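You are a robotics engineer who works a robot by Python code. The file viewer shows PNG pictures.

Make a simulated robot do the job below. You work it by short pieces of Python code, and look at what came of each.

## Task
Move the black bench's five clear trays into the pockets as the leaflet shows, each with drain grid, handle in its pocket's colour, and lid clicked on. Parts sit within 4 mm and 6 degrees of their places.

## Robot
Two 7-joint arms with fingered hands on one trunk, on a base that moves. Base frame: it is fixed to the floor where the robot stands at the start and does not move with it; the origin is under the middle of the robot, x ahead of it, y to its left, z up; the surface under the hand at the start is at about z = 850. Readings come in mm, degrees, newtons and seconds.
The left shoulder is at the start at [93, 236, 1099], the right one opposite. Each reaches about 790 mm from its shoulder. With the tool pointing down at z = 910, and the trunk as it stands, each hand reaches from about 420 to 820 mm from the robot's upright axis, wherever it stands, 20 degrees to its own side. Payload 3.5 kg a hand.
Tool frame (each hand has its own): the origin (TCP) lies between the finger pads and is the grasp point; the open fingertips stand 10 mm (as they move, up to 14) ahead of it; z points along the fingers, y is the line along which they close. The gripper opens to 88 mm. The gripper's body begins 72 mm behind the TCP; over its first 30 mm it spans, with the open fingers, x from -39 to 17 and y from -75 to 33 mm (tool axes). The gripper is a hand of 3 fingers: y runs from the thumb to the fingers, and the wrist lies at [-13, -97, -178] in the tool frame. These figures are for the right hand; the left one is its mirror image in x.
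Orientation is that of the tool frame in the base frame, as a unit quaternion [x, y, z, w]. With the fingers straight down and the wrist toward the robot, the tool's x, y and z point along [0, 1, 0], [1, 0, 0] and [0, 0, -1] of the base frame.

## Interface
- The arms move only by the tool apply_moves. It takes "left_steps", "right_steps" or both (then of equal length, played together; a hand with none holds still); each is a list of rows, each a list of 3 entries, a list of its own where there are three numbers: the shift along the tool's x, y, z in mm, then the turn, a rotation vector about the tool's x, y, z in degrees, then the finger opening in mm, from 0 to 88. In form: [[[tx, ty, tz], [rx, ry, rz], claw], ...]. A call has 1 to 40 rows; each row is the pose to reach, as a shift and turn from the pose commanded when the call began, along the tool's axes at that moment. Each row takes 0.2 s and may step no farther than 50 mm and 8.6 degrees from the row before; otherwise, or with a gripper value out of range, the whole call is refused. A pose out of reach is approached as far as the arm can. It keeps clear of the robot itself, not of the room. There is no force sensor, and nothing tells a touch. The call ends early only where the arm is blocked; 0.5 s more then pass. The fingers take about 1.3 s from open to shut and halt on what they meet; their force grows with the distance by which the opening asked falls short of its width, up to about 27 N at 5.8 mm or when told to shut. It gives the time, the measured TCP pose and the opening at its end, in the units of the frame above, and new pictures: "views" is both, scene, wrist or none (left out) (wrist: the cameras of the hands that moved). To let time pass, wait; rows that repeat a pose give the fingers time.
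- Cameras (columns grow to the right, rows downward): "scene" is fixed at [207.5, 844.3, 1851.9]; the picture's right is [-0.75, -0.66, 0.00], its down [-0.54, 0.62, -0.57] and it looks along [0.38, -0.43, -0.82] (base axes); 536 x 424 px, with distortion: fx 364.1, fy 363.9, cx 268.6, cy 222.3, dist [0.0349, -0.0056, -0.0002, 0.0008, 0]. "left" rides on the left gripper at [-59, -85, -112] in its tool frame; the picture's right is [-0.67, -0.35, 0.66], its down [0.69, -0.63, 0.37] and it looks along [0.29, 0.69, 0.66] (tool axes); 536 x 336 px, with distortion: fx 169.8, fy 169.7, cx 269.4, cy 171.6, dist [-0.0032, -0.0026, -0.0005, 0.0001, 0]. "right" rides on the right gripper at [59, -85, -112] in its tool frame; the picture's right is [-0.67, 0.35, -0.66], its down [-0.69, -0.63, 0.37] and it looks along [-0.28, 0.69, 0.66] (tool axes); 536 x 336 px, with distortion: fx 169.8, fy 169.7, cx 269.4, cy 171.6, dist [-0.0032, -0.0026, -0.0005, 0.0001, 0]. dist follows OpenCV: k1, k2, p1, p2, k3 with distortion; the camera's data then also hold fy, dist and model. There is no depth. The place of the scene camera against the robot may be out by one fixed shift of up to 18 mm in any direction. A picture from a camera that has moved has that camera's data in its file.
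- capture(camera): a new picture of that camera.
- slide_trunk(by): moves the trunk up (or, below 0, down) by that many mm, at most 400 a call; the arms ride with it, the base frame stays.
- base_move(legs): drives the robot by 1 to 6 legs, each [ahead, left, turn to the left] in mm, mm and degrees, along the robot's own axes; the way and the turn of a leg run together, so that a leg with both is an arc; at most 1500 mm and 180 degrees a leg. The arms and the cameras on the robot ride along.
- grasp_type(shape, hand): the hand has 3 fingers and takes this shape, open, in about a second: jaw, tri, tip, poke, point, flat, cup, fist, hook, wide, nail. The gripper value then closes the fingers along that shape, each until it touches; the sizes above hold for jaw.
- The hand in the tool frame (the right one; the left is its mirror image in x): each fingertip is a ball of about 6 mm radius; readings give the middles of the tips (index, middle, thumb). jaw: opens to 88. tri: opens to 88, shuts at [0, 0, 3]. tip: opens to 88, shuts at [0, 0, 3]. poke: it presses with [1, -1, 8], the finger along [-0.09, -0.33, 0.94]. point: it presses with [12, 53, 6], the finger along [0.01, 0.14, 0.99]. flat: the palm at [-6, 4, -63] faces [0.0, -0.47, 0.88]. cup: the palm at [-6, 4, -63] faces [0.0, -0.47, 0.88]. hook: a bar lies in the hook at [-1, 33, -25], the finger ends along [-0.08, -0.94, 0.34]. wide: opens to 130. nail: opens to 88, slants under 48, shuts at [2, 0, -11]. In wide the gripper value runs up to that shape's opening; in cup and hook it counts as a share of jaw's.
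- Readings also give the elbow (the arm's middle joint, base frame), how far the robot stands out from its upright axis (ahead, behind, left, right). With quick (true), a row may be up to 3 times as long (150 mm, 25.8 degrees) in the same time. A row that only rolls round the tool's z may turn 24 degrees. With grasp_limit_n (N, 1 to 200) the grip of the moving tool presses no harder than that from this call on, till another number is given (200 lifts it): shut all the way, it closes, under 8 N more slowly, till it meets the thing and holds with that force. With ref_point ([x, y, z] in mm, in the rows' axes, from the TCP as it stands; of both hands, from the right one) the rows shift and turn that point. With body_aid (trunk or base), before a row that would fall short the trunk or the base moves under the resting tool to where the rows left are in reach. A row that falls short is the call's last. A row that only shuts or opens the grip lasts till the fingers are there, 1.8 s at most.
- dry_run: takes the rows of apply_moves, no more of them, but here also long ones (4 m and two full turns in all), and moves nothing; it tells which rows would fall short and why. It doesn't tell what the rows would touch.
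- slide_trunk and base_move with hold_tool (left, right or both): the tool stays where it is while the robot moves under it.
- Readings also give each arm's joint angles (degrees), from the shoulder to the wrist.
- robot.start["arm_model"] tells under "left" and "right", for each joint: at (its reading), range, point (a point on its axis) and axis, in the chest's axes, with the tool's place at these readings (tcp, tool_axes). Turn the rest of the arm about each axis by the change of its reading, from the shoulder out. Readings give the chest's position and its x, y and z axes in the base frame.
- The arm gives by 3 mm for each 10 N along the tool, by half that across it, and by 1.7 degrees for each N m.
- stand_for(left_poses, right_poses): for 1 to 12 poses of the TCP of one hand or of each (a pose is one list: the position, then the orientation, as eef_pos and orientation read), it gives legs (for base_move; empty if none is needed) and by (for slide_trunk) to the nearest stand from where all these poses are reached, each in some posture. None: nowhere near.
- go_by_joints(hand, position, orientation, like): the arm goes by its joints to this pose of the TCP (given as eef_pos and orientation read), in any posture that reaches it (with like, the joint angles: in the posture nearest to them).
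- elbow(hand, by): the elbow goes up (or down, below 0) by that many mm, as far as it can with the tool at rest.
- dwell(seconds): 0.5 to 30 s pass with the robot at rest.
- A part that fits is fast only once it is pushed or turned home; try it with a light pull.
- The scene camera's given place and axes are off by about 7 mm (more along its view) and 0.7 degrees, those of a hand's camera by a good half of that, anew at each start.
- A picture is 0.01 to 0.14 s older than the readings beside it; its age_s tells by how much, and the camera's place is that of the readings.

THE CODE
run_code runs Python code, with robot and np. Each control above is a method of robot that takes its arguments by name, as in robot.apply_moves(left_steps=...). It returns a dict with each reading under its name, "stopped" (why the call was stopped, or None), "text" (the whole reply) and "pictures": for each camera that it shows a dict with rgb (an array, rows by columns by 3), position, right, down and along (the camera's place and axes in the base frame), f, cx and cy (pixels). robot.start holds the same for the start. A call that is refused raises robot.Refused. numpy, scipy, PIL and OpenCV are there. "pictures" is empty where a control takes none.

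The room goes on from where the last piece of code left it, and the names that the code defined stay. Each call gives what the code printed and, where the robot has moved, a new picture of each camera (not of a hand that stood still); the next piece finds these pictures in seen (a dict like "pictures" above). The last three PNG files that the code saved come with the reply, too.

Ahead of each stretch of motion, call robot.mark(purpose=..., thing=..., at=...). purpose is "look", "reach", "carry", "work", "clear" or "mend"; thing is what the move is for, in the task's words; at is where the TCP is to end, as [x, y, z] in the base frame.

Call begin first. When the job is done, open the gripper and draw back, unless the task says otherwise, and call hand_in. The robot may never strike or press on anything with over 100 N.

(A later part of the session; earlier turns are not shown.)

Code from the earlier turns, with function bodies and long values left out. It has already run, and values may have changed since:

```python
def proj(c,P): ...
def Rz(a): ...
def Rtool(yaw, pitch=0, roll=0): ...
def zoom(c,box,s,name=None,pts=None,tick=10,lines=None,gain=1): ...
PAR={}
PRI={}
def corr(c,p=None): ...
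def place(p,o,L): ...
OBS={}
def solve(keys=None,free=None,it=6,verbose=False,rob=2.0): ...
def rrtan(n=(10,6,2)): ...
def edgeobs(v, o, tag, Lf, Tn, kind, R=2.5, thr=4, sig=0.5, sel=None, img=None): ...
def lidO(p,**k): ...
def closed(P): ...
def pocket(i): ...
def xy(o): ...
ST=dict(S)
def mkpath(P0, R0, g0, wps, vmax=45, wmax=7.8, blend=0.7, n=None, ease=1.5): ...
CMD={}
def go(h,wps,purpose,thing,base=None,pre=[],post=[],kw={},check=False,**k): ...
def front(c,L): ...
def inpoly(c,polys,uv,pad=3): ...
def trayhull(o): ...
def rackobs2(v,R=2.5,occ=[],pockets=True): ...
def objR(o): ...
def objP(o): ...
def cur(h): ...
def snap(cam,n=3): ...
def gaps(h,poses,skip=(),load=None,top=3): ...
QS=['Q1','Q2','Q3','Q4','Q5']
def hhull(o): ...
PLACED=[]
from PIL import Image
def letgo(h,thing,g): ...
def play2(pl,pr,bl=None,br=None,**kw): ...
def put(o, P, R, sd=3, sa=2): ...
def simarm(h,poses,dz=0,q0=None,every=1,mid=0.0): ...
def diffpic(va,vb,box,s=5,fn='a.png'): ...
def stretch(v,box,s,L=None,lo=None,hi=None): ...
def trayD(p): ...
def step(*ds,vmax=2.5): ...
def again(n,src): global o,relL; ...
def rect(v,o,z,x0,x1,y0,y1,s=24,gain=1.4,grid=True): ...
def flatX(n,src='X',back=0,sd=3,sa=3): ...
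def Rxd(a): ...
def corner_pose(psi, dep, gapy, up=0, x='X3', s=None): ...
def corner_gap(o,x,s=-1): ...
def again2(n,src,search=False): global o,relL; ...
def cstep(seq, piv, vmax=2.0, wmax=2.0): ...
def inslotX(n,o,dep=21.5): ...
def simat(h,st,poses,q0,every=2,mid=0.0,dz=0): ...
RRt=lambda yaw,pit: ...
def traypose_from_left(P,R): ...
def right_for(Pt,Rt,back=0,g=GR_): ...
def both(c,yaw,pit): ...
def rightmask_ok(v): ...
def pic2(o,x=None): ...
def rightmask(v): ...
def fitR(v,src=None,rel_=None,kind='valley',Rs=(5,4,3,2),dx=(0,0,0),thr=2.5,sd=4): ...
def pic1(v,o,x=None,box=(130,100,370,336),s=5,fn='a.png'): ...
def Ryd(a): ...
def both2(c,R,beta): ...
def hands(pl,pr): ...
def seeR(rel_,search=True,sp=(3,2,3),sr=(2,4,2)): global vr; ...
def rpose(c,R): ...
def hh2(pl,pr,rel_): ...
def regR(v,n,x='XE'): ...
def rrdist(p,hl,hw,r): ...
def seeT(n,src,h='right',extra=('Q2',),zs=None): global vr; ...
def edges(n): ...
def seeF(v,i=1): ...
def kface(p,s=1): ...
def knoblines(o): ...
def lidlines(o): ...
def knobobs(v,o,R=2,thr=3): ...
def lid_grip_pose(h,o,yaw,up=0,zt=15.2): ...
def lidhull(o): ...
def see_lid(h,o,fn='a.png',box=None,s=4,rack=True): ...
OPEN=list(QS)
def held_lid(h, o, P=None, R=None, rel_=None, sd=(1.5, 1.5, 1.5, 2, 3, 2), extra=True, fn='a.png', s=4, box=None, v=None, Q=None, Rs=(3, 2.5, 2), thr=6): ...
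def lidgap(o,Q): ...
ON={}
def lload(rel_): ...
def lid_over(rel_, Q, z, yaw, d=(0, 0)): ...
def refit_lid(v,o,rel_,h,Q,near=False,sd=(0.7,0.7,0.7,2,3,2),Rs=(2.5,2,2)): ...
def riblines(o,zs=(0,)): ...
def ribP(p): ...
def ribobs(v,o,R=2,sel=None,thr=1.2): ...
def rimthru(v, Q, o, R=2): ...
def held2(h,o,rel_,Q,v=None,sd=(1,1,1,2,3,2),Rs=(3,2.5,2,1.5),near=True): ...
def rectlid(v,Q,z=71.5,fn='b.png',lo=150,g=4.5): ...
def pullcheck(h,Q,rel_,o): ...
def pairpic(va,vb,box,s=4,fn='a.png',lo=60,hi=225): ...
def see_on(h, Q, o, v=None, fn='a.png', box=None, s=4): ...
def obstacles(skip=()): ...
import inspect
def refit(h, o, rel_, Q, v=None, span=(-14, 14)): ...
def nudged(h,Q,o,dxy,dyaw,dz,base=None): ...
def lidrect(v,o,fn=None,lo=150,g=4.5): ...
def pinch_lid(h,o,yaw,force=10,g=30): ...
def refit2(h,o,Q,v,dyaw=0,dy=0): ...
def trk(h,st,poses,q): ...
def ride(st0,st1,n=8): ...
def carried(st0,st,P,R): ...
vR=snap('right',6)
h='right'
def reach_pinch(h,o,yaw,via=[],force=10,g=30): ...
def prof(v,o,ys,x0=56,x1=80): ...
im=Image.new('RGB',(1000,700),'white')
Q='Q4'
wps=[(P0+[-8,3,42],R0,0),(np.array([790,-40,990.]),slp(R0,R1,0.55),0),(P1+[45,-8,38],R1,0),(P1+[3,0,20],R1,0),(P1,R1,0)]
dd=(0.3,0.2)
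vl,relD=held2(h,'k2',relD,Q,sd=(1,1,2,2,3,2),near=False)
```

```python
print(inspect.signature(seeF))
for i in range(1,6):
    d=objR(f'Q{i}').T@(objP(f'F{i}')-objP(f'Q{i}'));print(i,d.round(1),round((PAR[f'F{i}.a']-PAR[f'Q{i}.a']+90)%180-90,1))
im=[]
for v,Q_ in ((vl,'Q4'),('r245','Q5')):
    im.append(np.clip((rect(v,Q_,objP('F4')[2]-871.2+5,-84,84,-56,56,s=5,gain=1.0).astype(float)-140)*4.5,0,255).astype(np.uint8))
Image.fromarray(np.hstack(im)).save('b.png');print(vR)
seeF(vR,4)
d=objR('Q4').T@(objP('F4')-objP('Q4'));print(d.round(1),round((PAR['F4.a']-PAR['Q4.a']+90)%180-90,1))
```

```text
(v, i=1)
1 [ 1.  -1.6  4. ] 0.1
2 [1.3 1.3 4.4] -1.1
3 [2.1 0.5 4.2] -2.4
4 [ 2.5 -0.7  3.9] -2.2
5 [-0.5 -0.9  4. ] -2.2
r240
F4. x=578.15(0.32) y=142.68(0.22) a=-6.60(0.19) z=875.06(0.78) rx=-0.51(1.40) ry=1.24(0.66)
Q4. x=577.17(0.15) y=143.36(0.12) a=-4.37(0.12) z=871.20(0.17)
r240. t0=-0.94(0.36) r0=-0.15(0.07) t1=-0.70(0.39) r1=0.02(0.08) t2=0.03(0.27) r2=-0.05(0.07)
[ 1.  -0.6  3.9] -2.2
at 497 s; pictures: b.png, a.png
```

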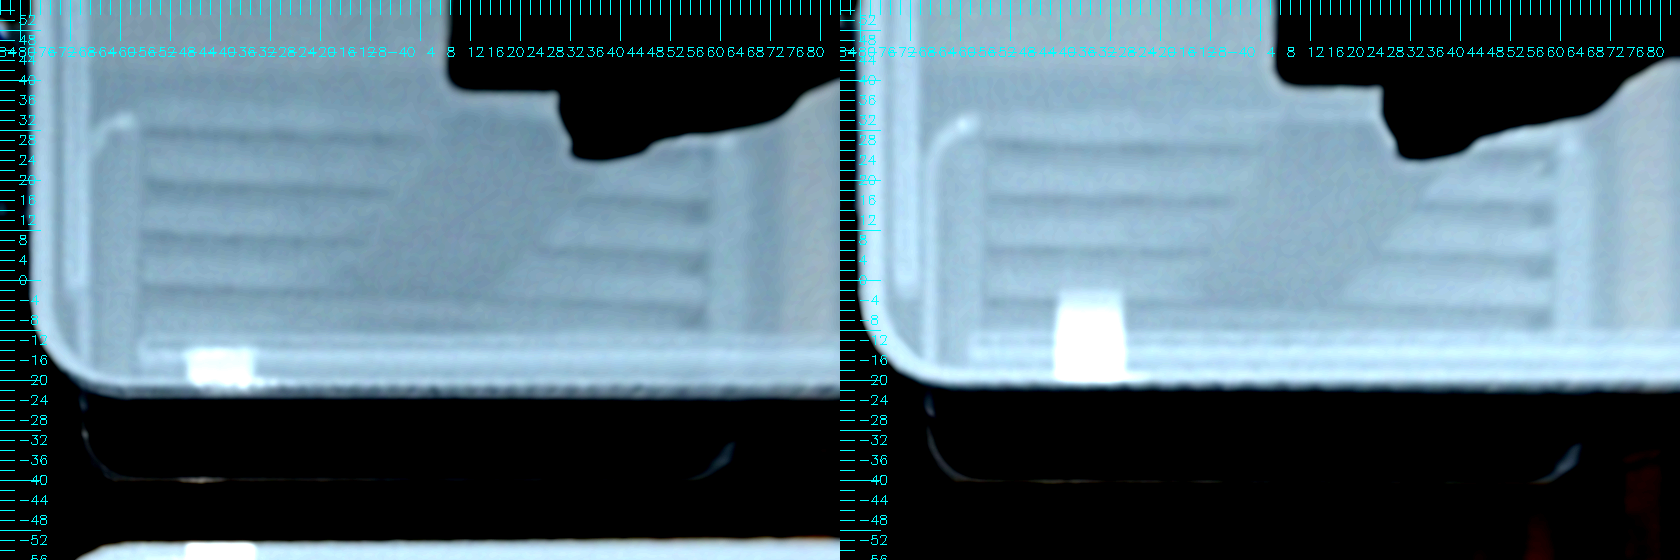

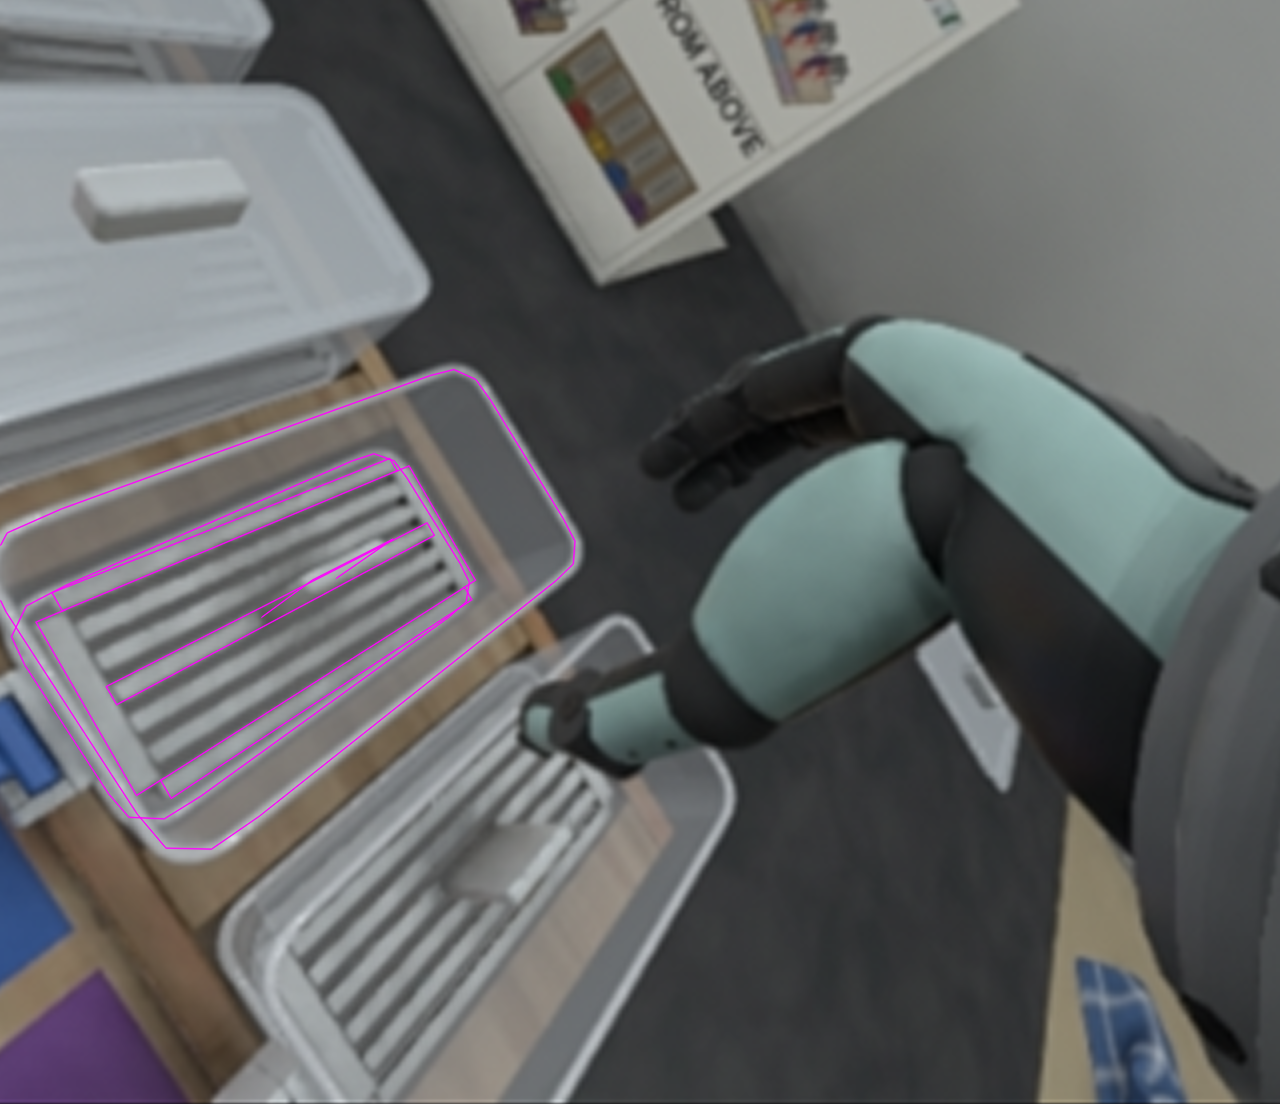

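```python
print(CMD[h][0],cur(h)[0])
go(h,[(CMD[h][0]+[0,0,-9.5],CMD[h][1],0)],'work','lid',base=CMD[h],vmax=3.0,ease=1,kw=dict(grasp_limit_n=22))
print(ST['right_fingertips'],CMD[h][0],cur(h)[0])
vp,relP=held2(h,'k3',relD,Q,sd=(1,1,2,2,3,2));Image.fromarray(np.hstack([lidrect(vl,'k2',lo=140),lidrect(vp,'k3',lo=140)])).save('b.png')
def rimpeak(v,o):
    s_=1 if objR(o)[0,0]>0 else -1;put('tmpL',objP(o),objR(o)@Rz(0 if s_>0 else 180),1,1)
    xs,p=prof(v,'tmpL',range(-26,10,2));return xs[40+np.argmax(p[40:])]
print('rim',rimpeak(vl,'k2'),rimpeak(vp,'k3'))
```

```text
[576.81355163 144.43336507 955.07633749] [576.43473169 144.47761831 955.99884692]
right pos [575.3 145.4 953.7] yaw 83.1 z-axis [-0.006  0.036 -0.999] gap 5.5 q [86, 46, -58, 96, 94, -74, 41] stopped None t 498.1
[[5.5, 7.6, 3.2], [-9.9, 9.3, 2.8], [-1.2, -11.1, 2.2]] [576.81355163 144.43336507 945.57633749] [575.3 145.4 953.7]
k3. x=578.09(0.28) y=143.12(0.38) a=175.61(0.23) z=937.54(0.57) rx=0.03(0.47) ry=-0.16(0.41)
r254. t0=-0.58(0.51) r0=0.02(0.10) t1=0.28(0.40) r1=0.06(0.11) t2=0.56(0.35) r2=0.01(0.11)
Q4. x=577.21(0.40) y=143.40(0.28) a=-4.48(0.26) z=871.20(0.20)
{'rackL1': (1, 1.19), 'rackL2': (1, 0.8), 'rackL3': (2, 0.2), 'rackL4': (6, 0.15), 'rackL5': (6, 0.15), 'Q4top': (1, 1.06), 'Q4bot': (15, 0.15), 'k3out': (31, 0.41), 'k3rib': (18, 0.18)}
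in hand [-1.9 -1.2 16.2] up [ 0.009  0.034 -0.999] long [ 0.999 -0.044  0.007]
lid rel. tray: dx 0.90 dy -0.20 z 937.54 yaw 0.09 tilt(x,y) 0.2 0.0
rim 68.0 69.0
at 498 s; pictures: scene, a.png, b.png
```

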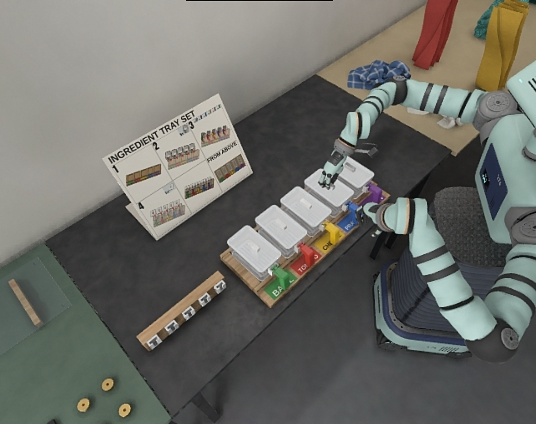

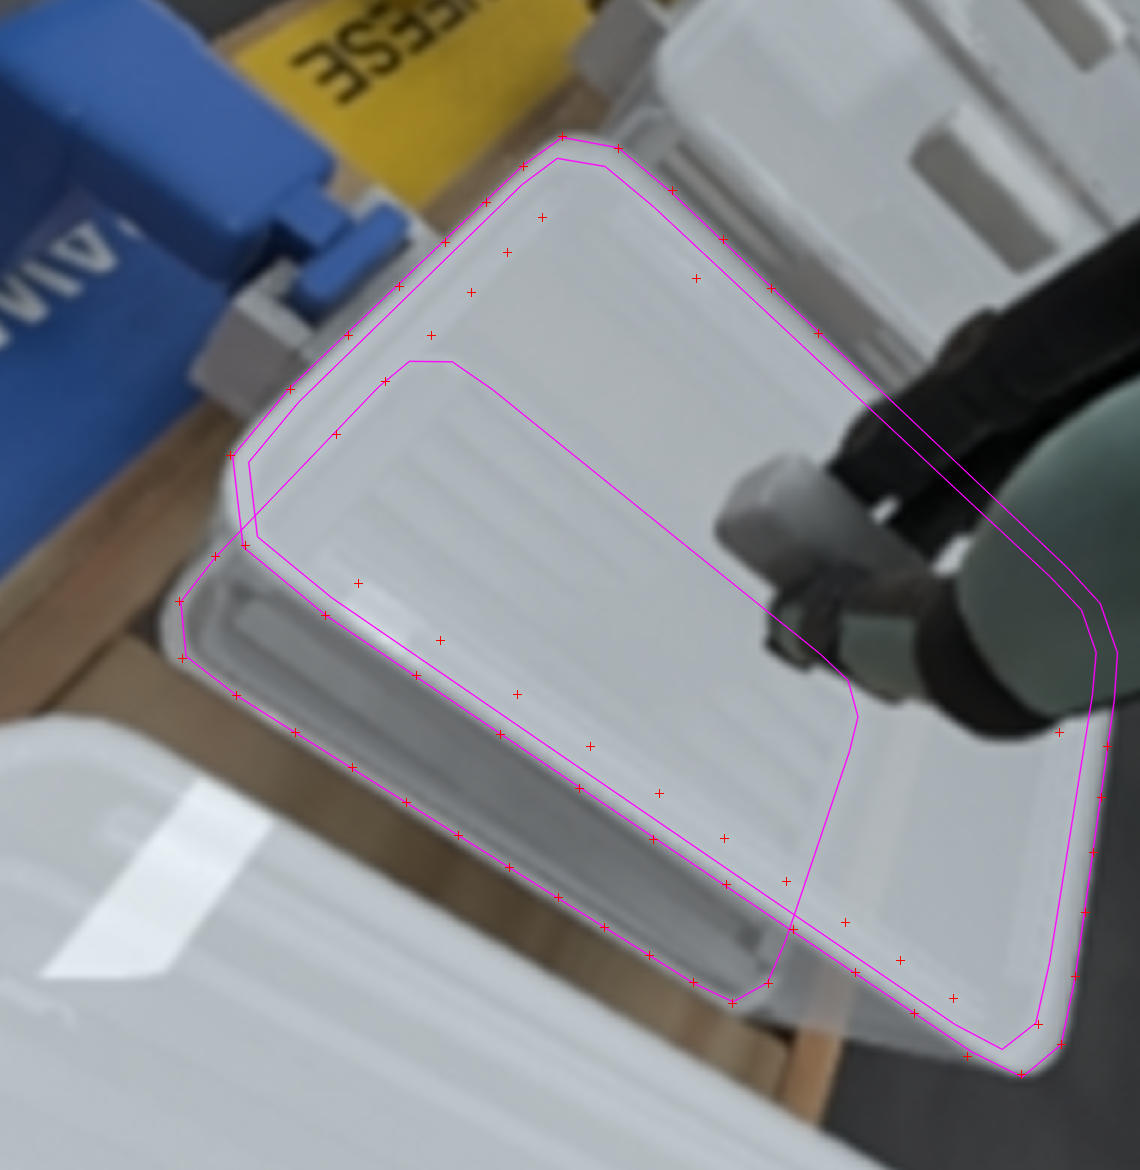

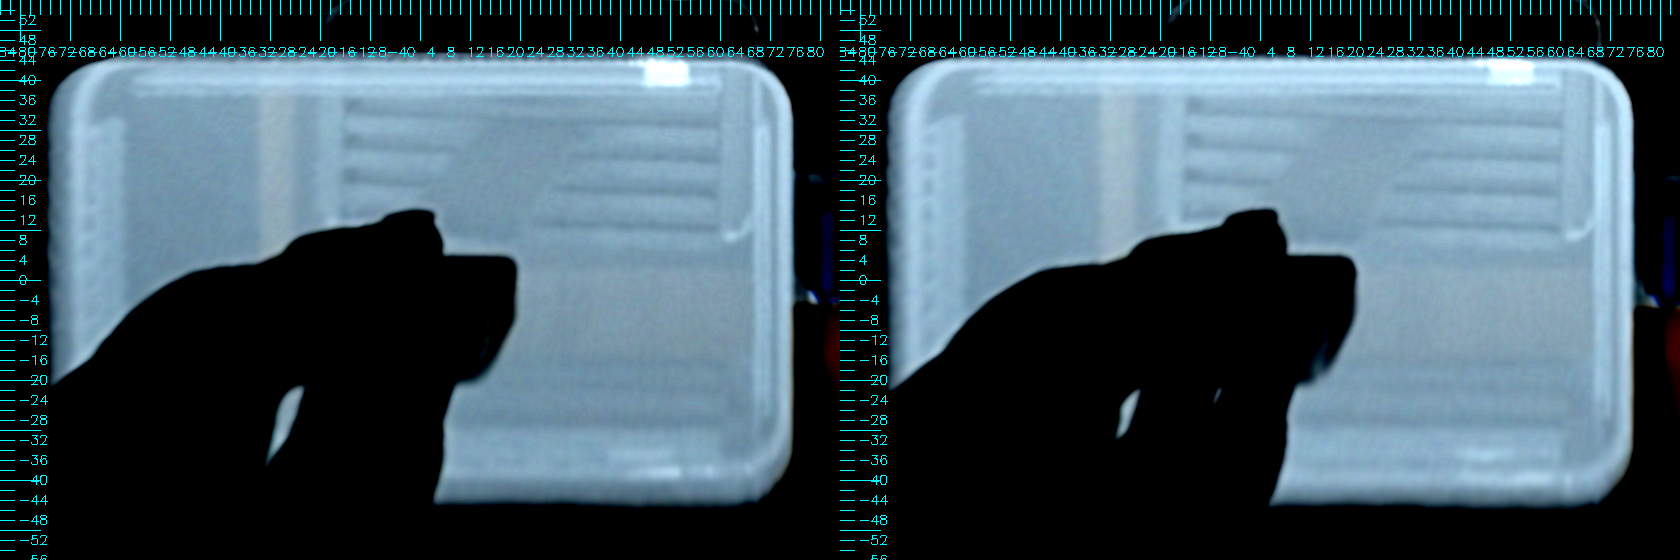

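```python
zrest=cur(h)[0][2]+0.9;print(zrest)
go(h,[(np.r_[CMD[h][0][:2],zrest+3.4],CMD[h][1],0)],'work','lid',base=CMD[h],vmax=4,ease=1,kw=dict(grasp_limit_n=16))
vq=pullcheck(h,Q,relP,'k4');Image.fromarray(np.hstack([lidrect(vp,'k3',lo=140),lidrect(vq,'k4',lo=140)])).save('b.png');diffpic(vp,vq,(126,110,316,305),fn='a.png')
print('rim peak',rimpeak(vq,'k4'),pocket(4).round(1))
```

```text
954.726849463108
right pos [576.  145.  957.6] yaw 83.1 z-axis [-0.01   0.029 -1.   ] gap 5.9 q [87, 46, -58, 96, 95, -75, 41] stopped None t 499.5
k4. x=578.69(0.29) y=143.00(0.40) a=175.74(0.26) z=941.65(0.66) rx=0.91(0.53) ry=1.88(0.46)
k4t. x=577.88(0.76) y=142.88(0.58) a=-4.65(0.63) z=873.67(2.23) rx=-0.11(1.46) ry=-0.84(2.26)
rim peak 69.5 [578.8 144.3 869.8]
at 500 s; pictures: scene, right, b.png, a.png
```

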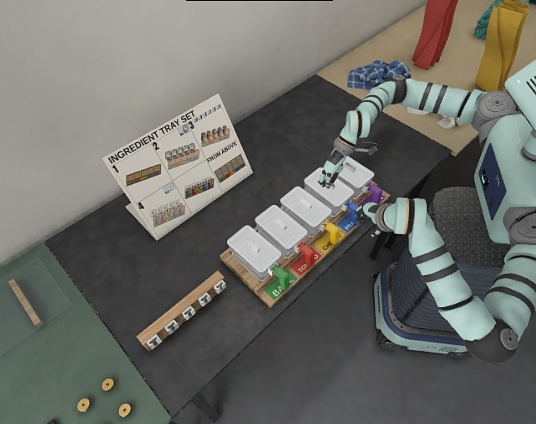

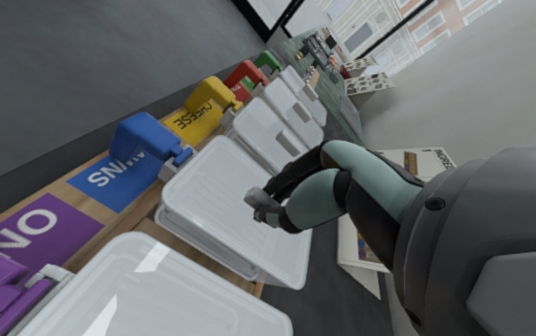

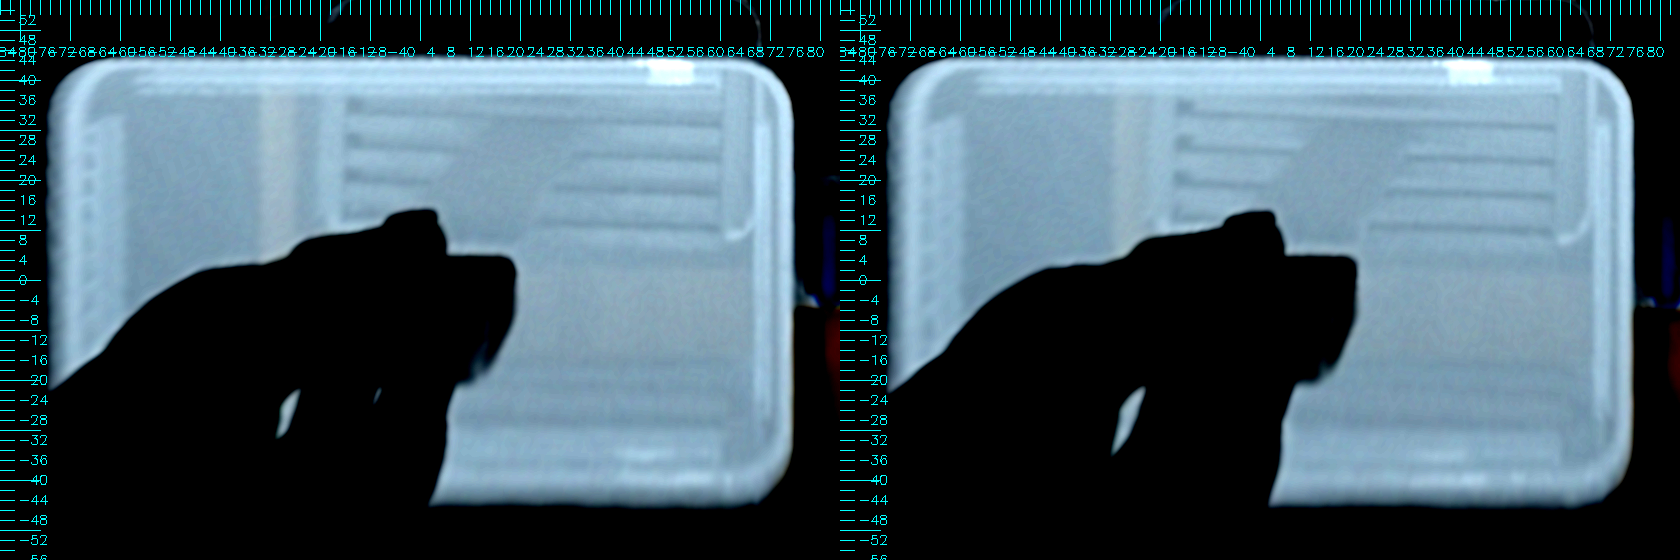

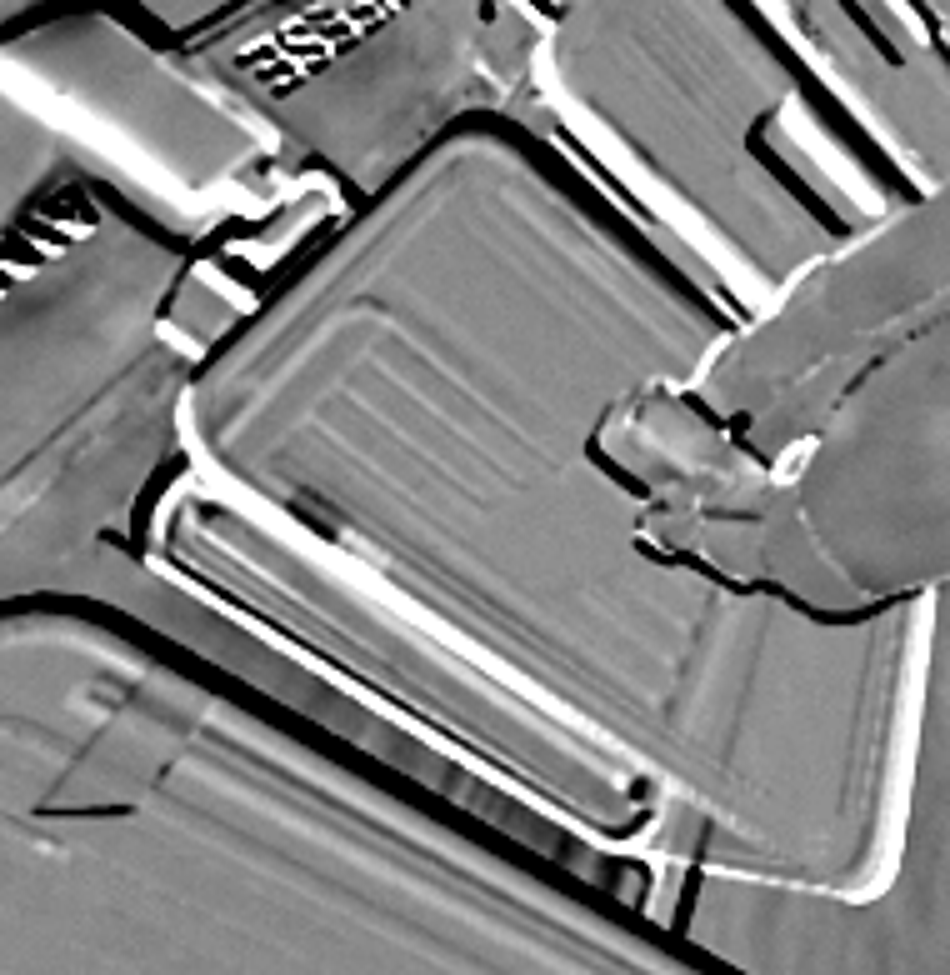

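```python
go(h,[(np.r_[CMD[h][0][:2]+[0.5,1.0],zrest-0.9],CMD[h][1],0)],'work','lid',base=CMD[h],vmax=3,ease=1)
letgo(h,'lid',30);OPEN.remove(Q)
vo=see_on(h,Q,'C4');ON[Q]='C4'
```

```text
right pos [577.1 145.9 954.2] yaw 83.1 z-axis [-0.01   0.031 -0.999] gap 5.8 q [86, 46, -58, 96, 94, -74, 41] stopped None t 500.4
right pos [577.3 145.5 953.7] yaw 83.1 z-axis [-0.01   0.029 -1.   ] gap 32.4 q [86, 46, -58, 96, 94, -74, 41] stopped None t 501.9
[[4.8, 20.8, 4.1], [-9.9, 20.5, 2.4], [0.4, -26.0, 3.0]]
C4. x=577.16(0.34) y=143.92(0.43) a=-4.78(0.28) z=937.42(0.63) rx=-0.00(0.55) ry=-0.84(0.56)
Q4. x=577.48(0.40) y=143.39(0.30) a=-4.36(0.26) z=871.13(0.25)
lid rel. tray: dx -0.37 dy 0.51 z 937.42 yaw -0.42 tilt(x,y) -0.8 0.0
pocket [578.8 144.3 869.8]
at 502 s; pictures: scene, right, a.png
```

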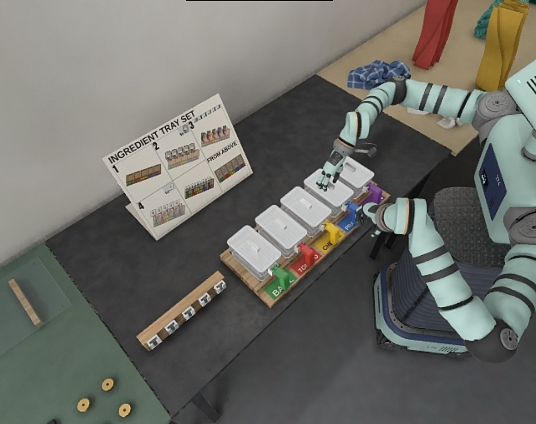

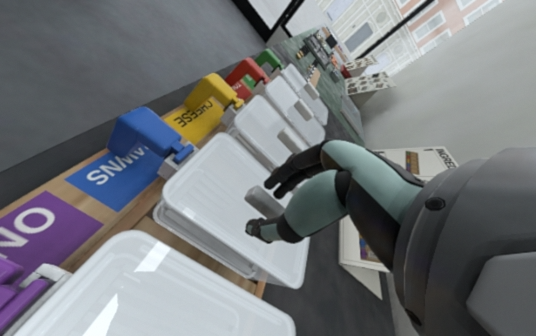

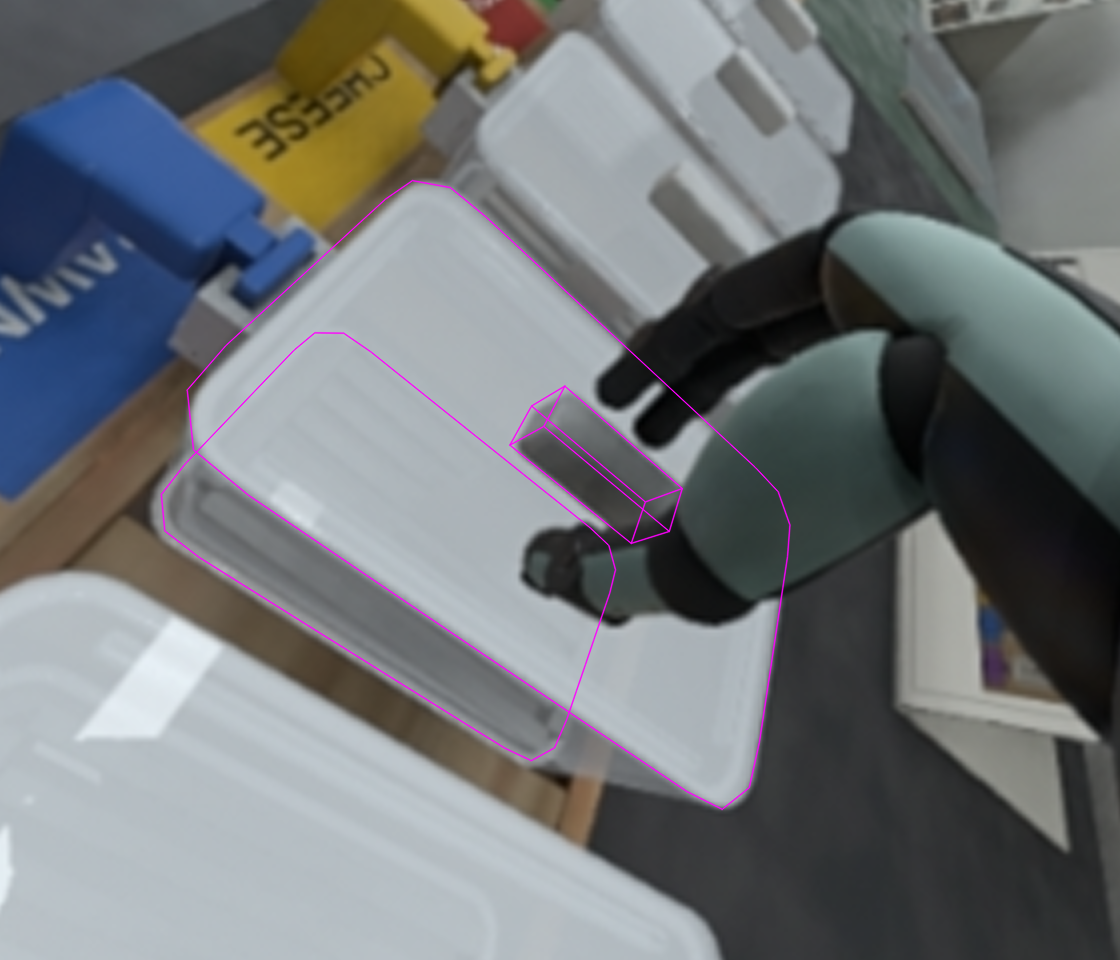

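```python
P0,R0=CMD[h];Pe=np.array([575,85,1085.]);Re=Rtool(68)
pr=mkpath(P0,R0,30,[(P0+[0,0,60],R0,30),(Pe,Re,30)],vmax=30)
gs=[30 if p[0][2]<1020 else None for p in pr];k=sum(g is None for g in gs);gs=[g if g else 30+58*(i-(len(pr)-k)+1)/k for i,g in enumerate(gs)]
pr=[(p[0],p[1],float(g)) for p,g in zip(pr,gs)];Pl,Rl=cur('left');pl=[(Pl,Rl,float(g)) for g in gs]
print([(p[0].round().tolist(),round(p[2])) for p in pr]);print(gaps(h,pr[1:]),gaps('left',pl));q=simarm(h,pr,every=3)
robot.mark(purpose='clear',thing='lid',at=[float(x) for x in Pe])
play2(pl,pr,bl=(Pl,Rl),br=CMD[h])
vR=snap('right',8);vL=snap('left',8);vS=snap('scene')
Image.fromarray(np.vstack([stretch(vL,(130,0,466,336),3,None,lo=20,hi=225)])).save('a.png')
Image.fromarray(np.vstack([stretch(vR,(0,0,400,336),3,None,lo=10,hi=200)])).save('b.png')
Image.fromarray(stretch(vS,(200,130,410,320),5,None,lo=10,hi=225)).save('c.png')
```

```text
[([577.0, 145.0, 963.0], 30), ([577.0, 145.0, 990.0], 30), ([577.0, 142.0, 1016.0], 30), ([577.0, 126.0, 1037.0], 44), ([576.0, 108.0, 1057.0], 59), ([575.0, 91.0, 1078.0], 74), ([575.0, 85.0, 1085.0], 88)]
[('C4k', (np.float64(25.1), 0, 8)), ('C4', (np.float64(35.4), 0, 8)), ('Q4', (np.float64(39.7), 0, 8))] [('J3', (np.float64(101.1), 6, 4)), ('Q3s', (np.float64(121.2), 6, 4)), ('C3', (np.float64(122.7), 6, 4))]
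0 [577, 145, 963] e0 [87, 46, -58, 95, 95, -75, 41] elbow [603, -240, 1087] wrist [579, 42, 1138]
3 [577, 126, 1037] e0 [95, 51, -57, 97, 104, -83, 50] elbow [604, -250, 1137] wrist [570, 25, 1213]
6 [575, 85, 1085] e0 [103, 58, -58, 104, 110, -90, 65] elbow [601, -280, 1180] wrist [550, -10, 1263]
left pos [ 375.2  268.1 1042.6] yaw -20.8 z-axis [-0.002  0.006 -1.   ] gap 81.1 q [71, 77, -30, 116, 126, -89, 28] stopped None t 504.4
right pos [ 576.    86.  1085.4] yaw 68.1 z-axis [-0.006  0.001 -1.   ] gap 79.8 q [103, 59, -58, 104, 110, -90, 65] stopped None t 504.4
at 508 s; pictures: scene, right, left, a.png, b.png, c.png
```

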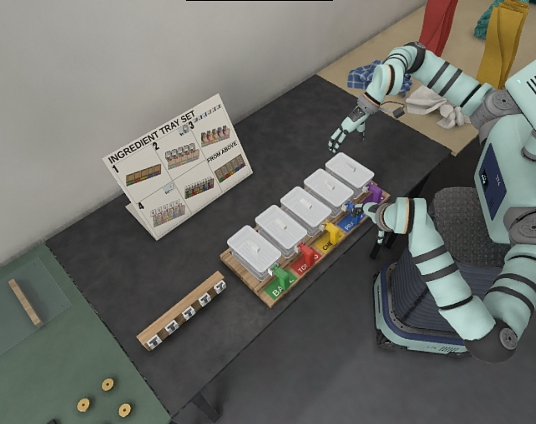

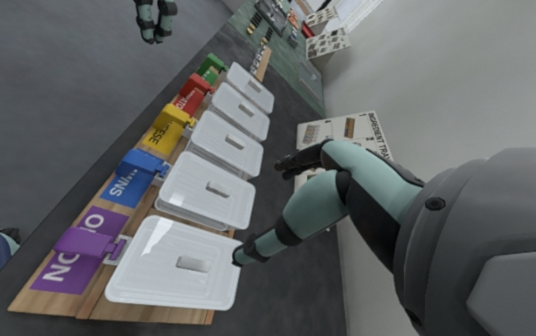

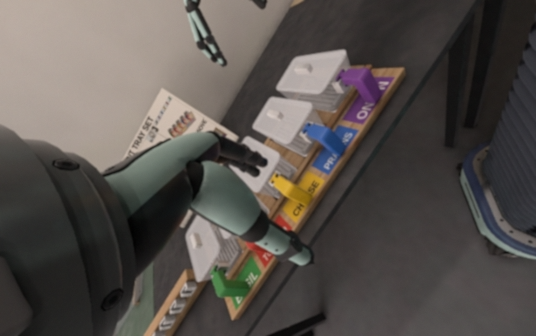

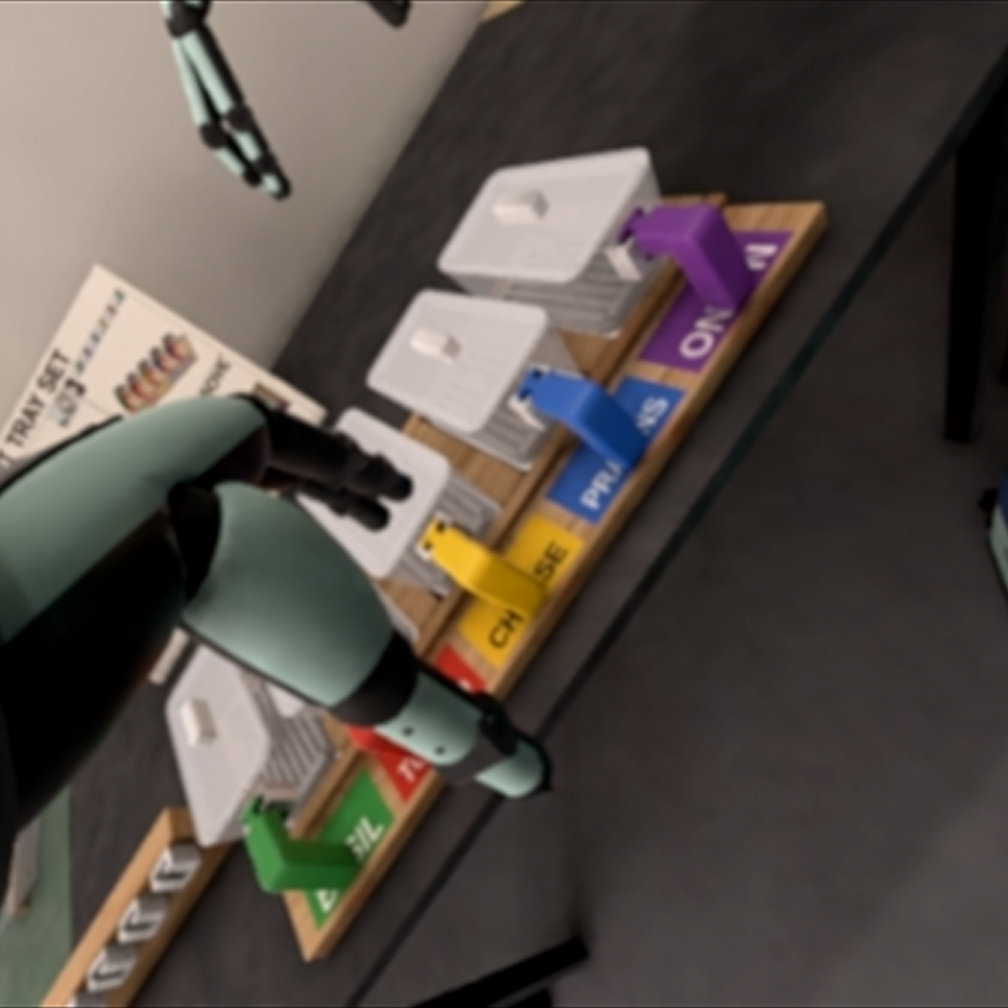

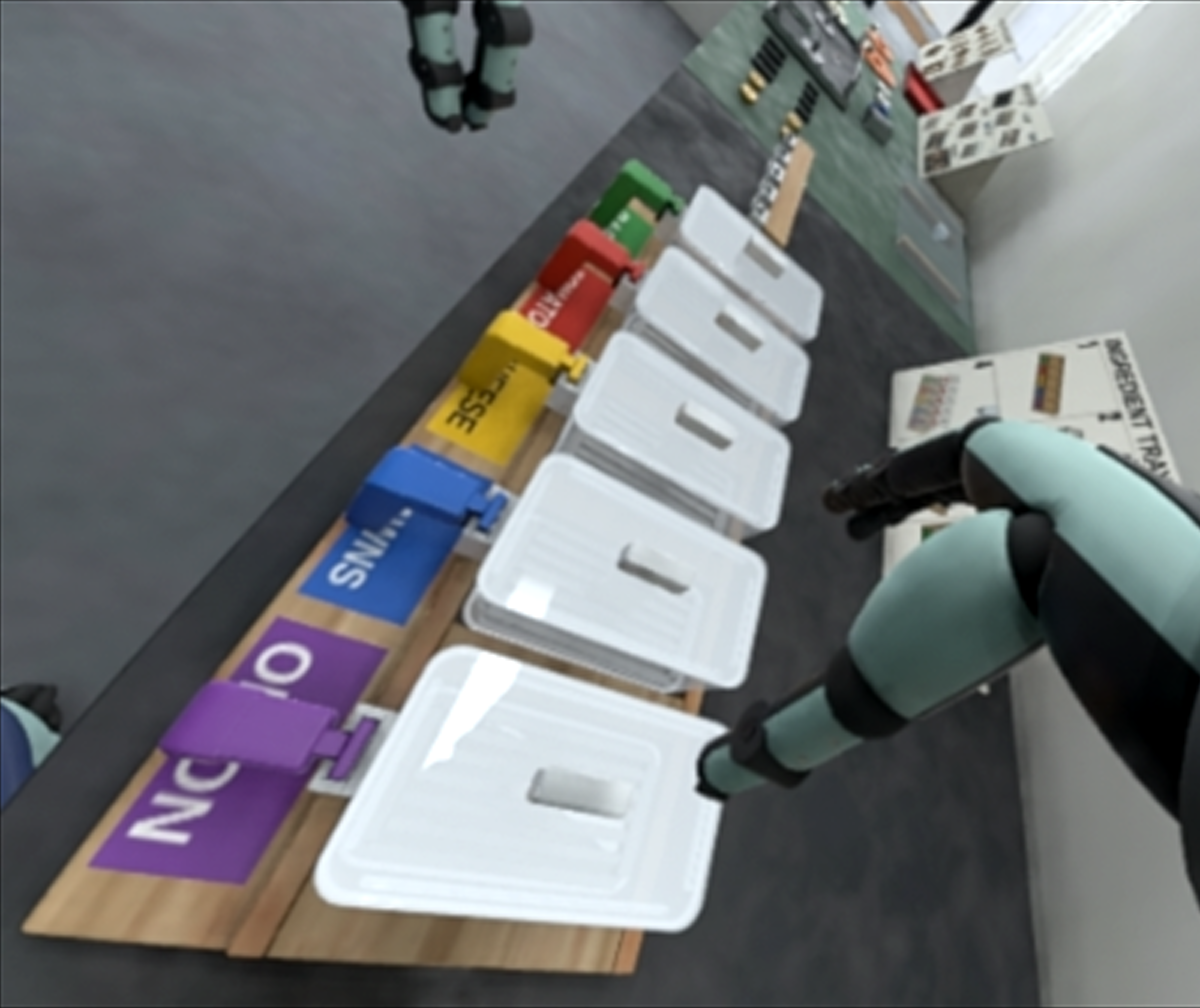

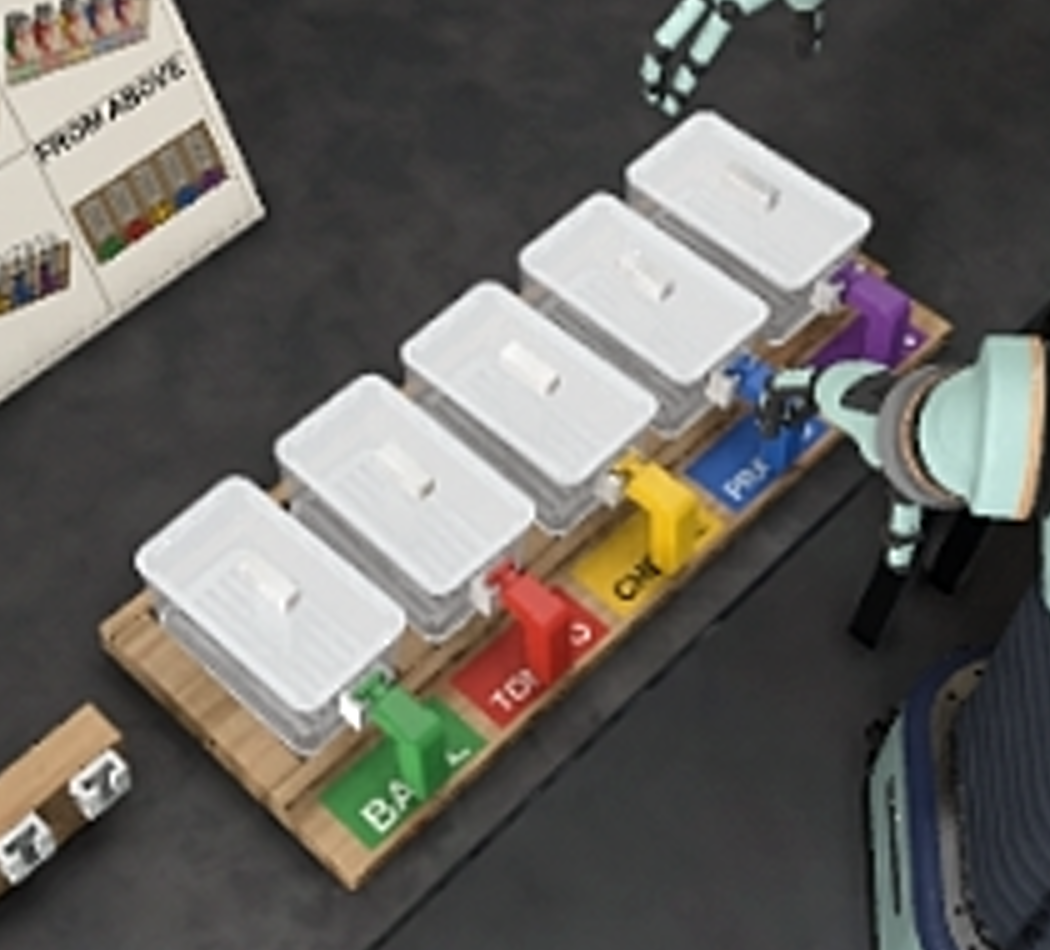

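```python
vR2=snap('right',8);vL2=snap('left',8)
diffpic(vR,vR2,(0,0,400,336),s=3,fn='c.png')
Cs=[ON[q] for q in QS]
for o in Cs:
    for k in [k for k in OBS if k[1]==o]: OBS.pop(k)
    for k,s_ in zip(('x','y','z','a','rx','ry'),(3,3,1.5,3,2,2)): PRI[o+'.'+k]=(PAR[o+'.'+k],s_)
for R_ in (3,2.5,2):
    for v in (vR2,vL2):
        c=corr(v);lh=[lidhull(q) for q in Cs];occ=[trayhull(q) for q in QS]+sum([hhull(h_) for h_ in PLACED],[])+lh
        rackobs2(v,2.5,occ,pockets=False)
        for o in Cs:
            d0=np.linalg.norm(objP(o)-c['position']);fr=[lidhull(q) for q in Cs if q!=o and np.linalg.norm(objP(q)-c['position'])<d0]+sum([hhull(h_) for h_ in PLACED],[])
            edgeobs(v,o,'out',lidO,rrtan(),'down',R_,thr=5,sig=0.5,sel=~inpoly(c,fr,proj(c,place(PAR,o,lidO(PAR))),2))
    solve(keys=[k for k in OBS if k[0] in (vR2,vL2)],free=lambda n:n.split('.')[0] in Cs+[vR2,vL2],it=3,rob=1.0)
for i in range(1,6):
    o=f'C{i}';d=objP(o)[:2]-pocket(i)[:2];dq=xy(f'Q{i}')-pocket(i)[:2]
    print(i,'lid-pocket',d.round(1),'z %.1f'%objP(o)[2],'yaw %.1f'%((PAR[o+'.a']+4.4+90)%180-90),'tilt %.1f %.1f'%(PAR[o+'.rx'],PAR[o+'.ry']),'| tray-pocket',dq.round(1),'%.1f'%(PAR[f'Q{i}.a']+4.4))
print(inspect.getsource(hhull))
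hl=[]
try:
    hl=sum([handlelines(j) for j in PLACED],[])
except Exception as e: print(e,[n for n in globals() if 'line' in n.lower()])
c=corr(vR2);zoom(c,(0,30,300,336),4,'a.png',lines=front(c,[closed(place(PAR,o,lidO(PAR))) for o in Cs]+hl),tick=0)
c=corr(vL2);zoom(c,(170,30,430,330),4,'b.png',lines=front(c,[closed(place(PAR,o,lidO(PAR))) for o in Cs]+hl),tick=0)
```

```text
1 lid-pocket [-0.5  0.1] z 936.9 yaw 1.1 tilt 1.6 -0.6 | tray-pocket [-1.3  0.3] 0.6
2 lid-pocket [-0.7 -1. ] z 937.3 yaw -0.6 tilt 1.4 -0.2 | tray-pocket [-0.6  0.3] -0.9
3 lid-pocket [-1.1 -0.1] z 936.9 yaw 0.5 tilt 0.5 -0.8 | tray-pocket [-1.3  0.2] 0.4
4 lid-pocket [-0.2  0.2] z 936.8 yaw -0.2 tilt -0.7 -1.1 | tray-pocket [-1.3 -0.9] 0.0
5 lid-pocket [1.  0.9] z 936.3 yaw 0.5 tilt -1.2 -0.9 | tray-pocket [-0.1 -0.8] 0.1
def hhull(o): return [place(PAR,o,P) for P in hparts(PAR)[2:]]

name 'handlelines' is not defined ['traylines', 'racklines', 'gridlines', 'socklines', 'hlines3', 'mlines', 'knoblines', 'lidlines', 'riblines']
at 512 s; pictures: c.png, a.png, b.png
```

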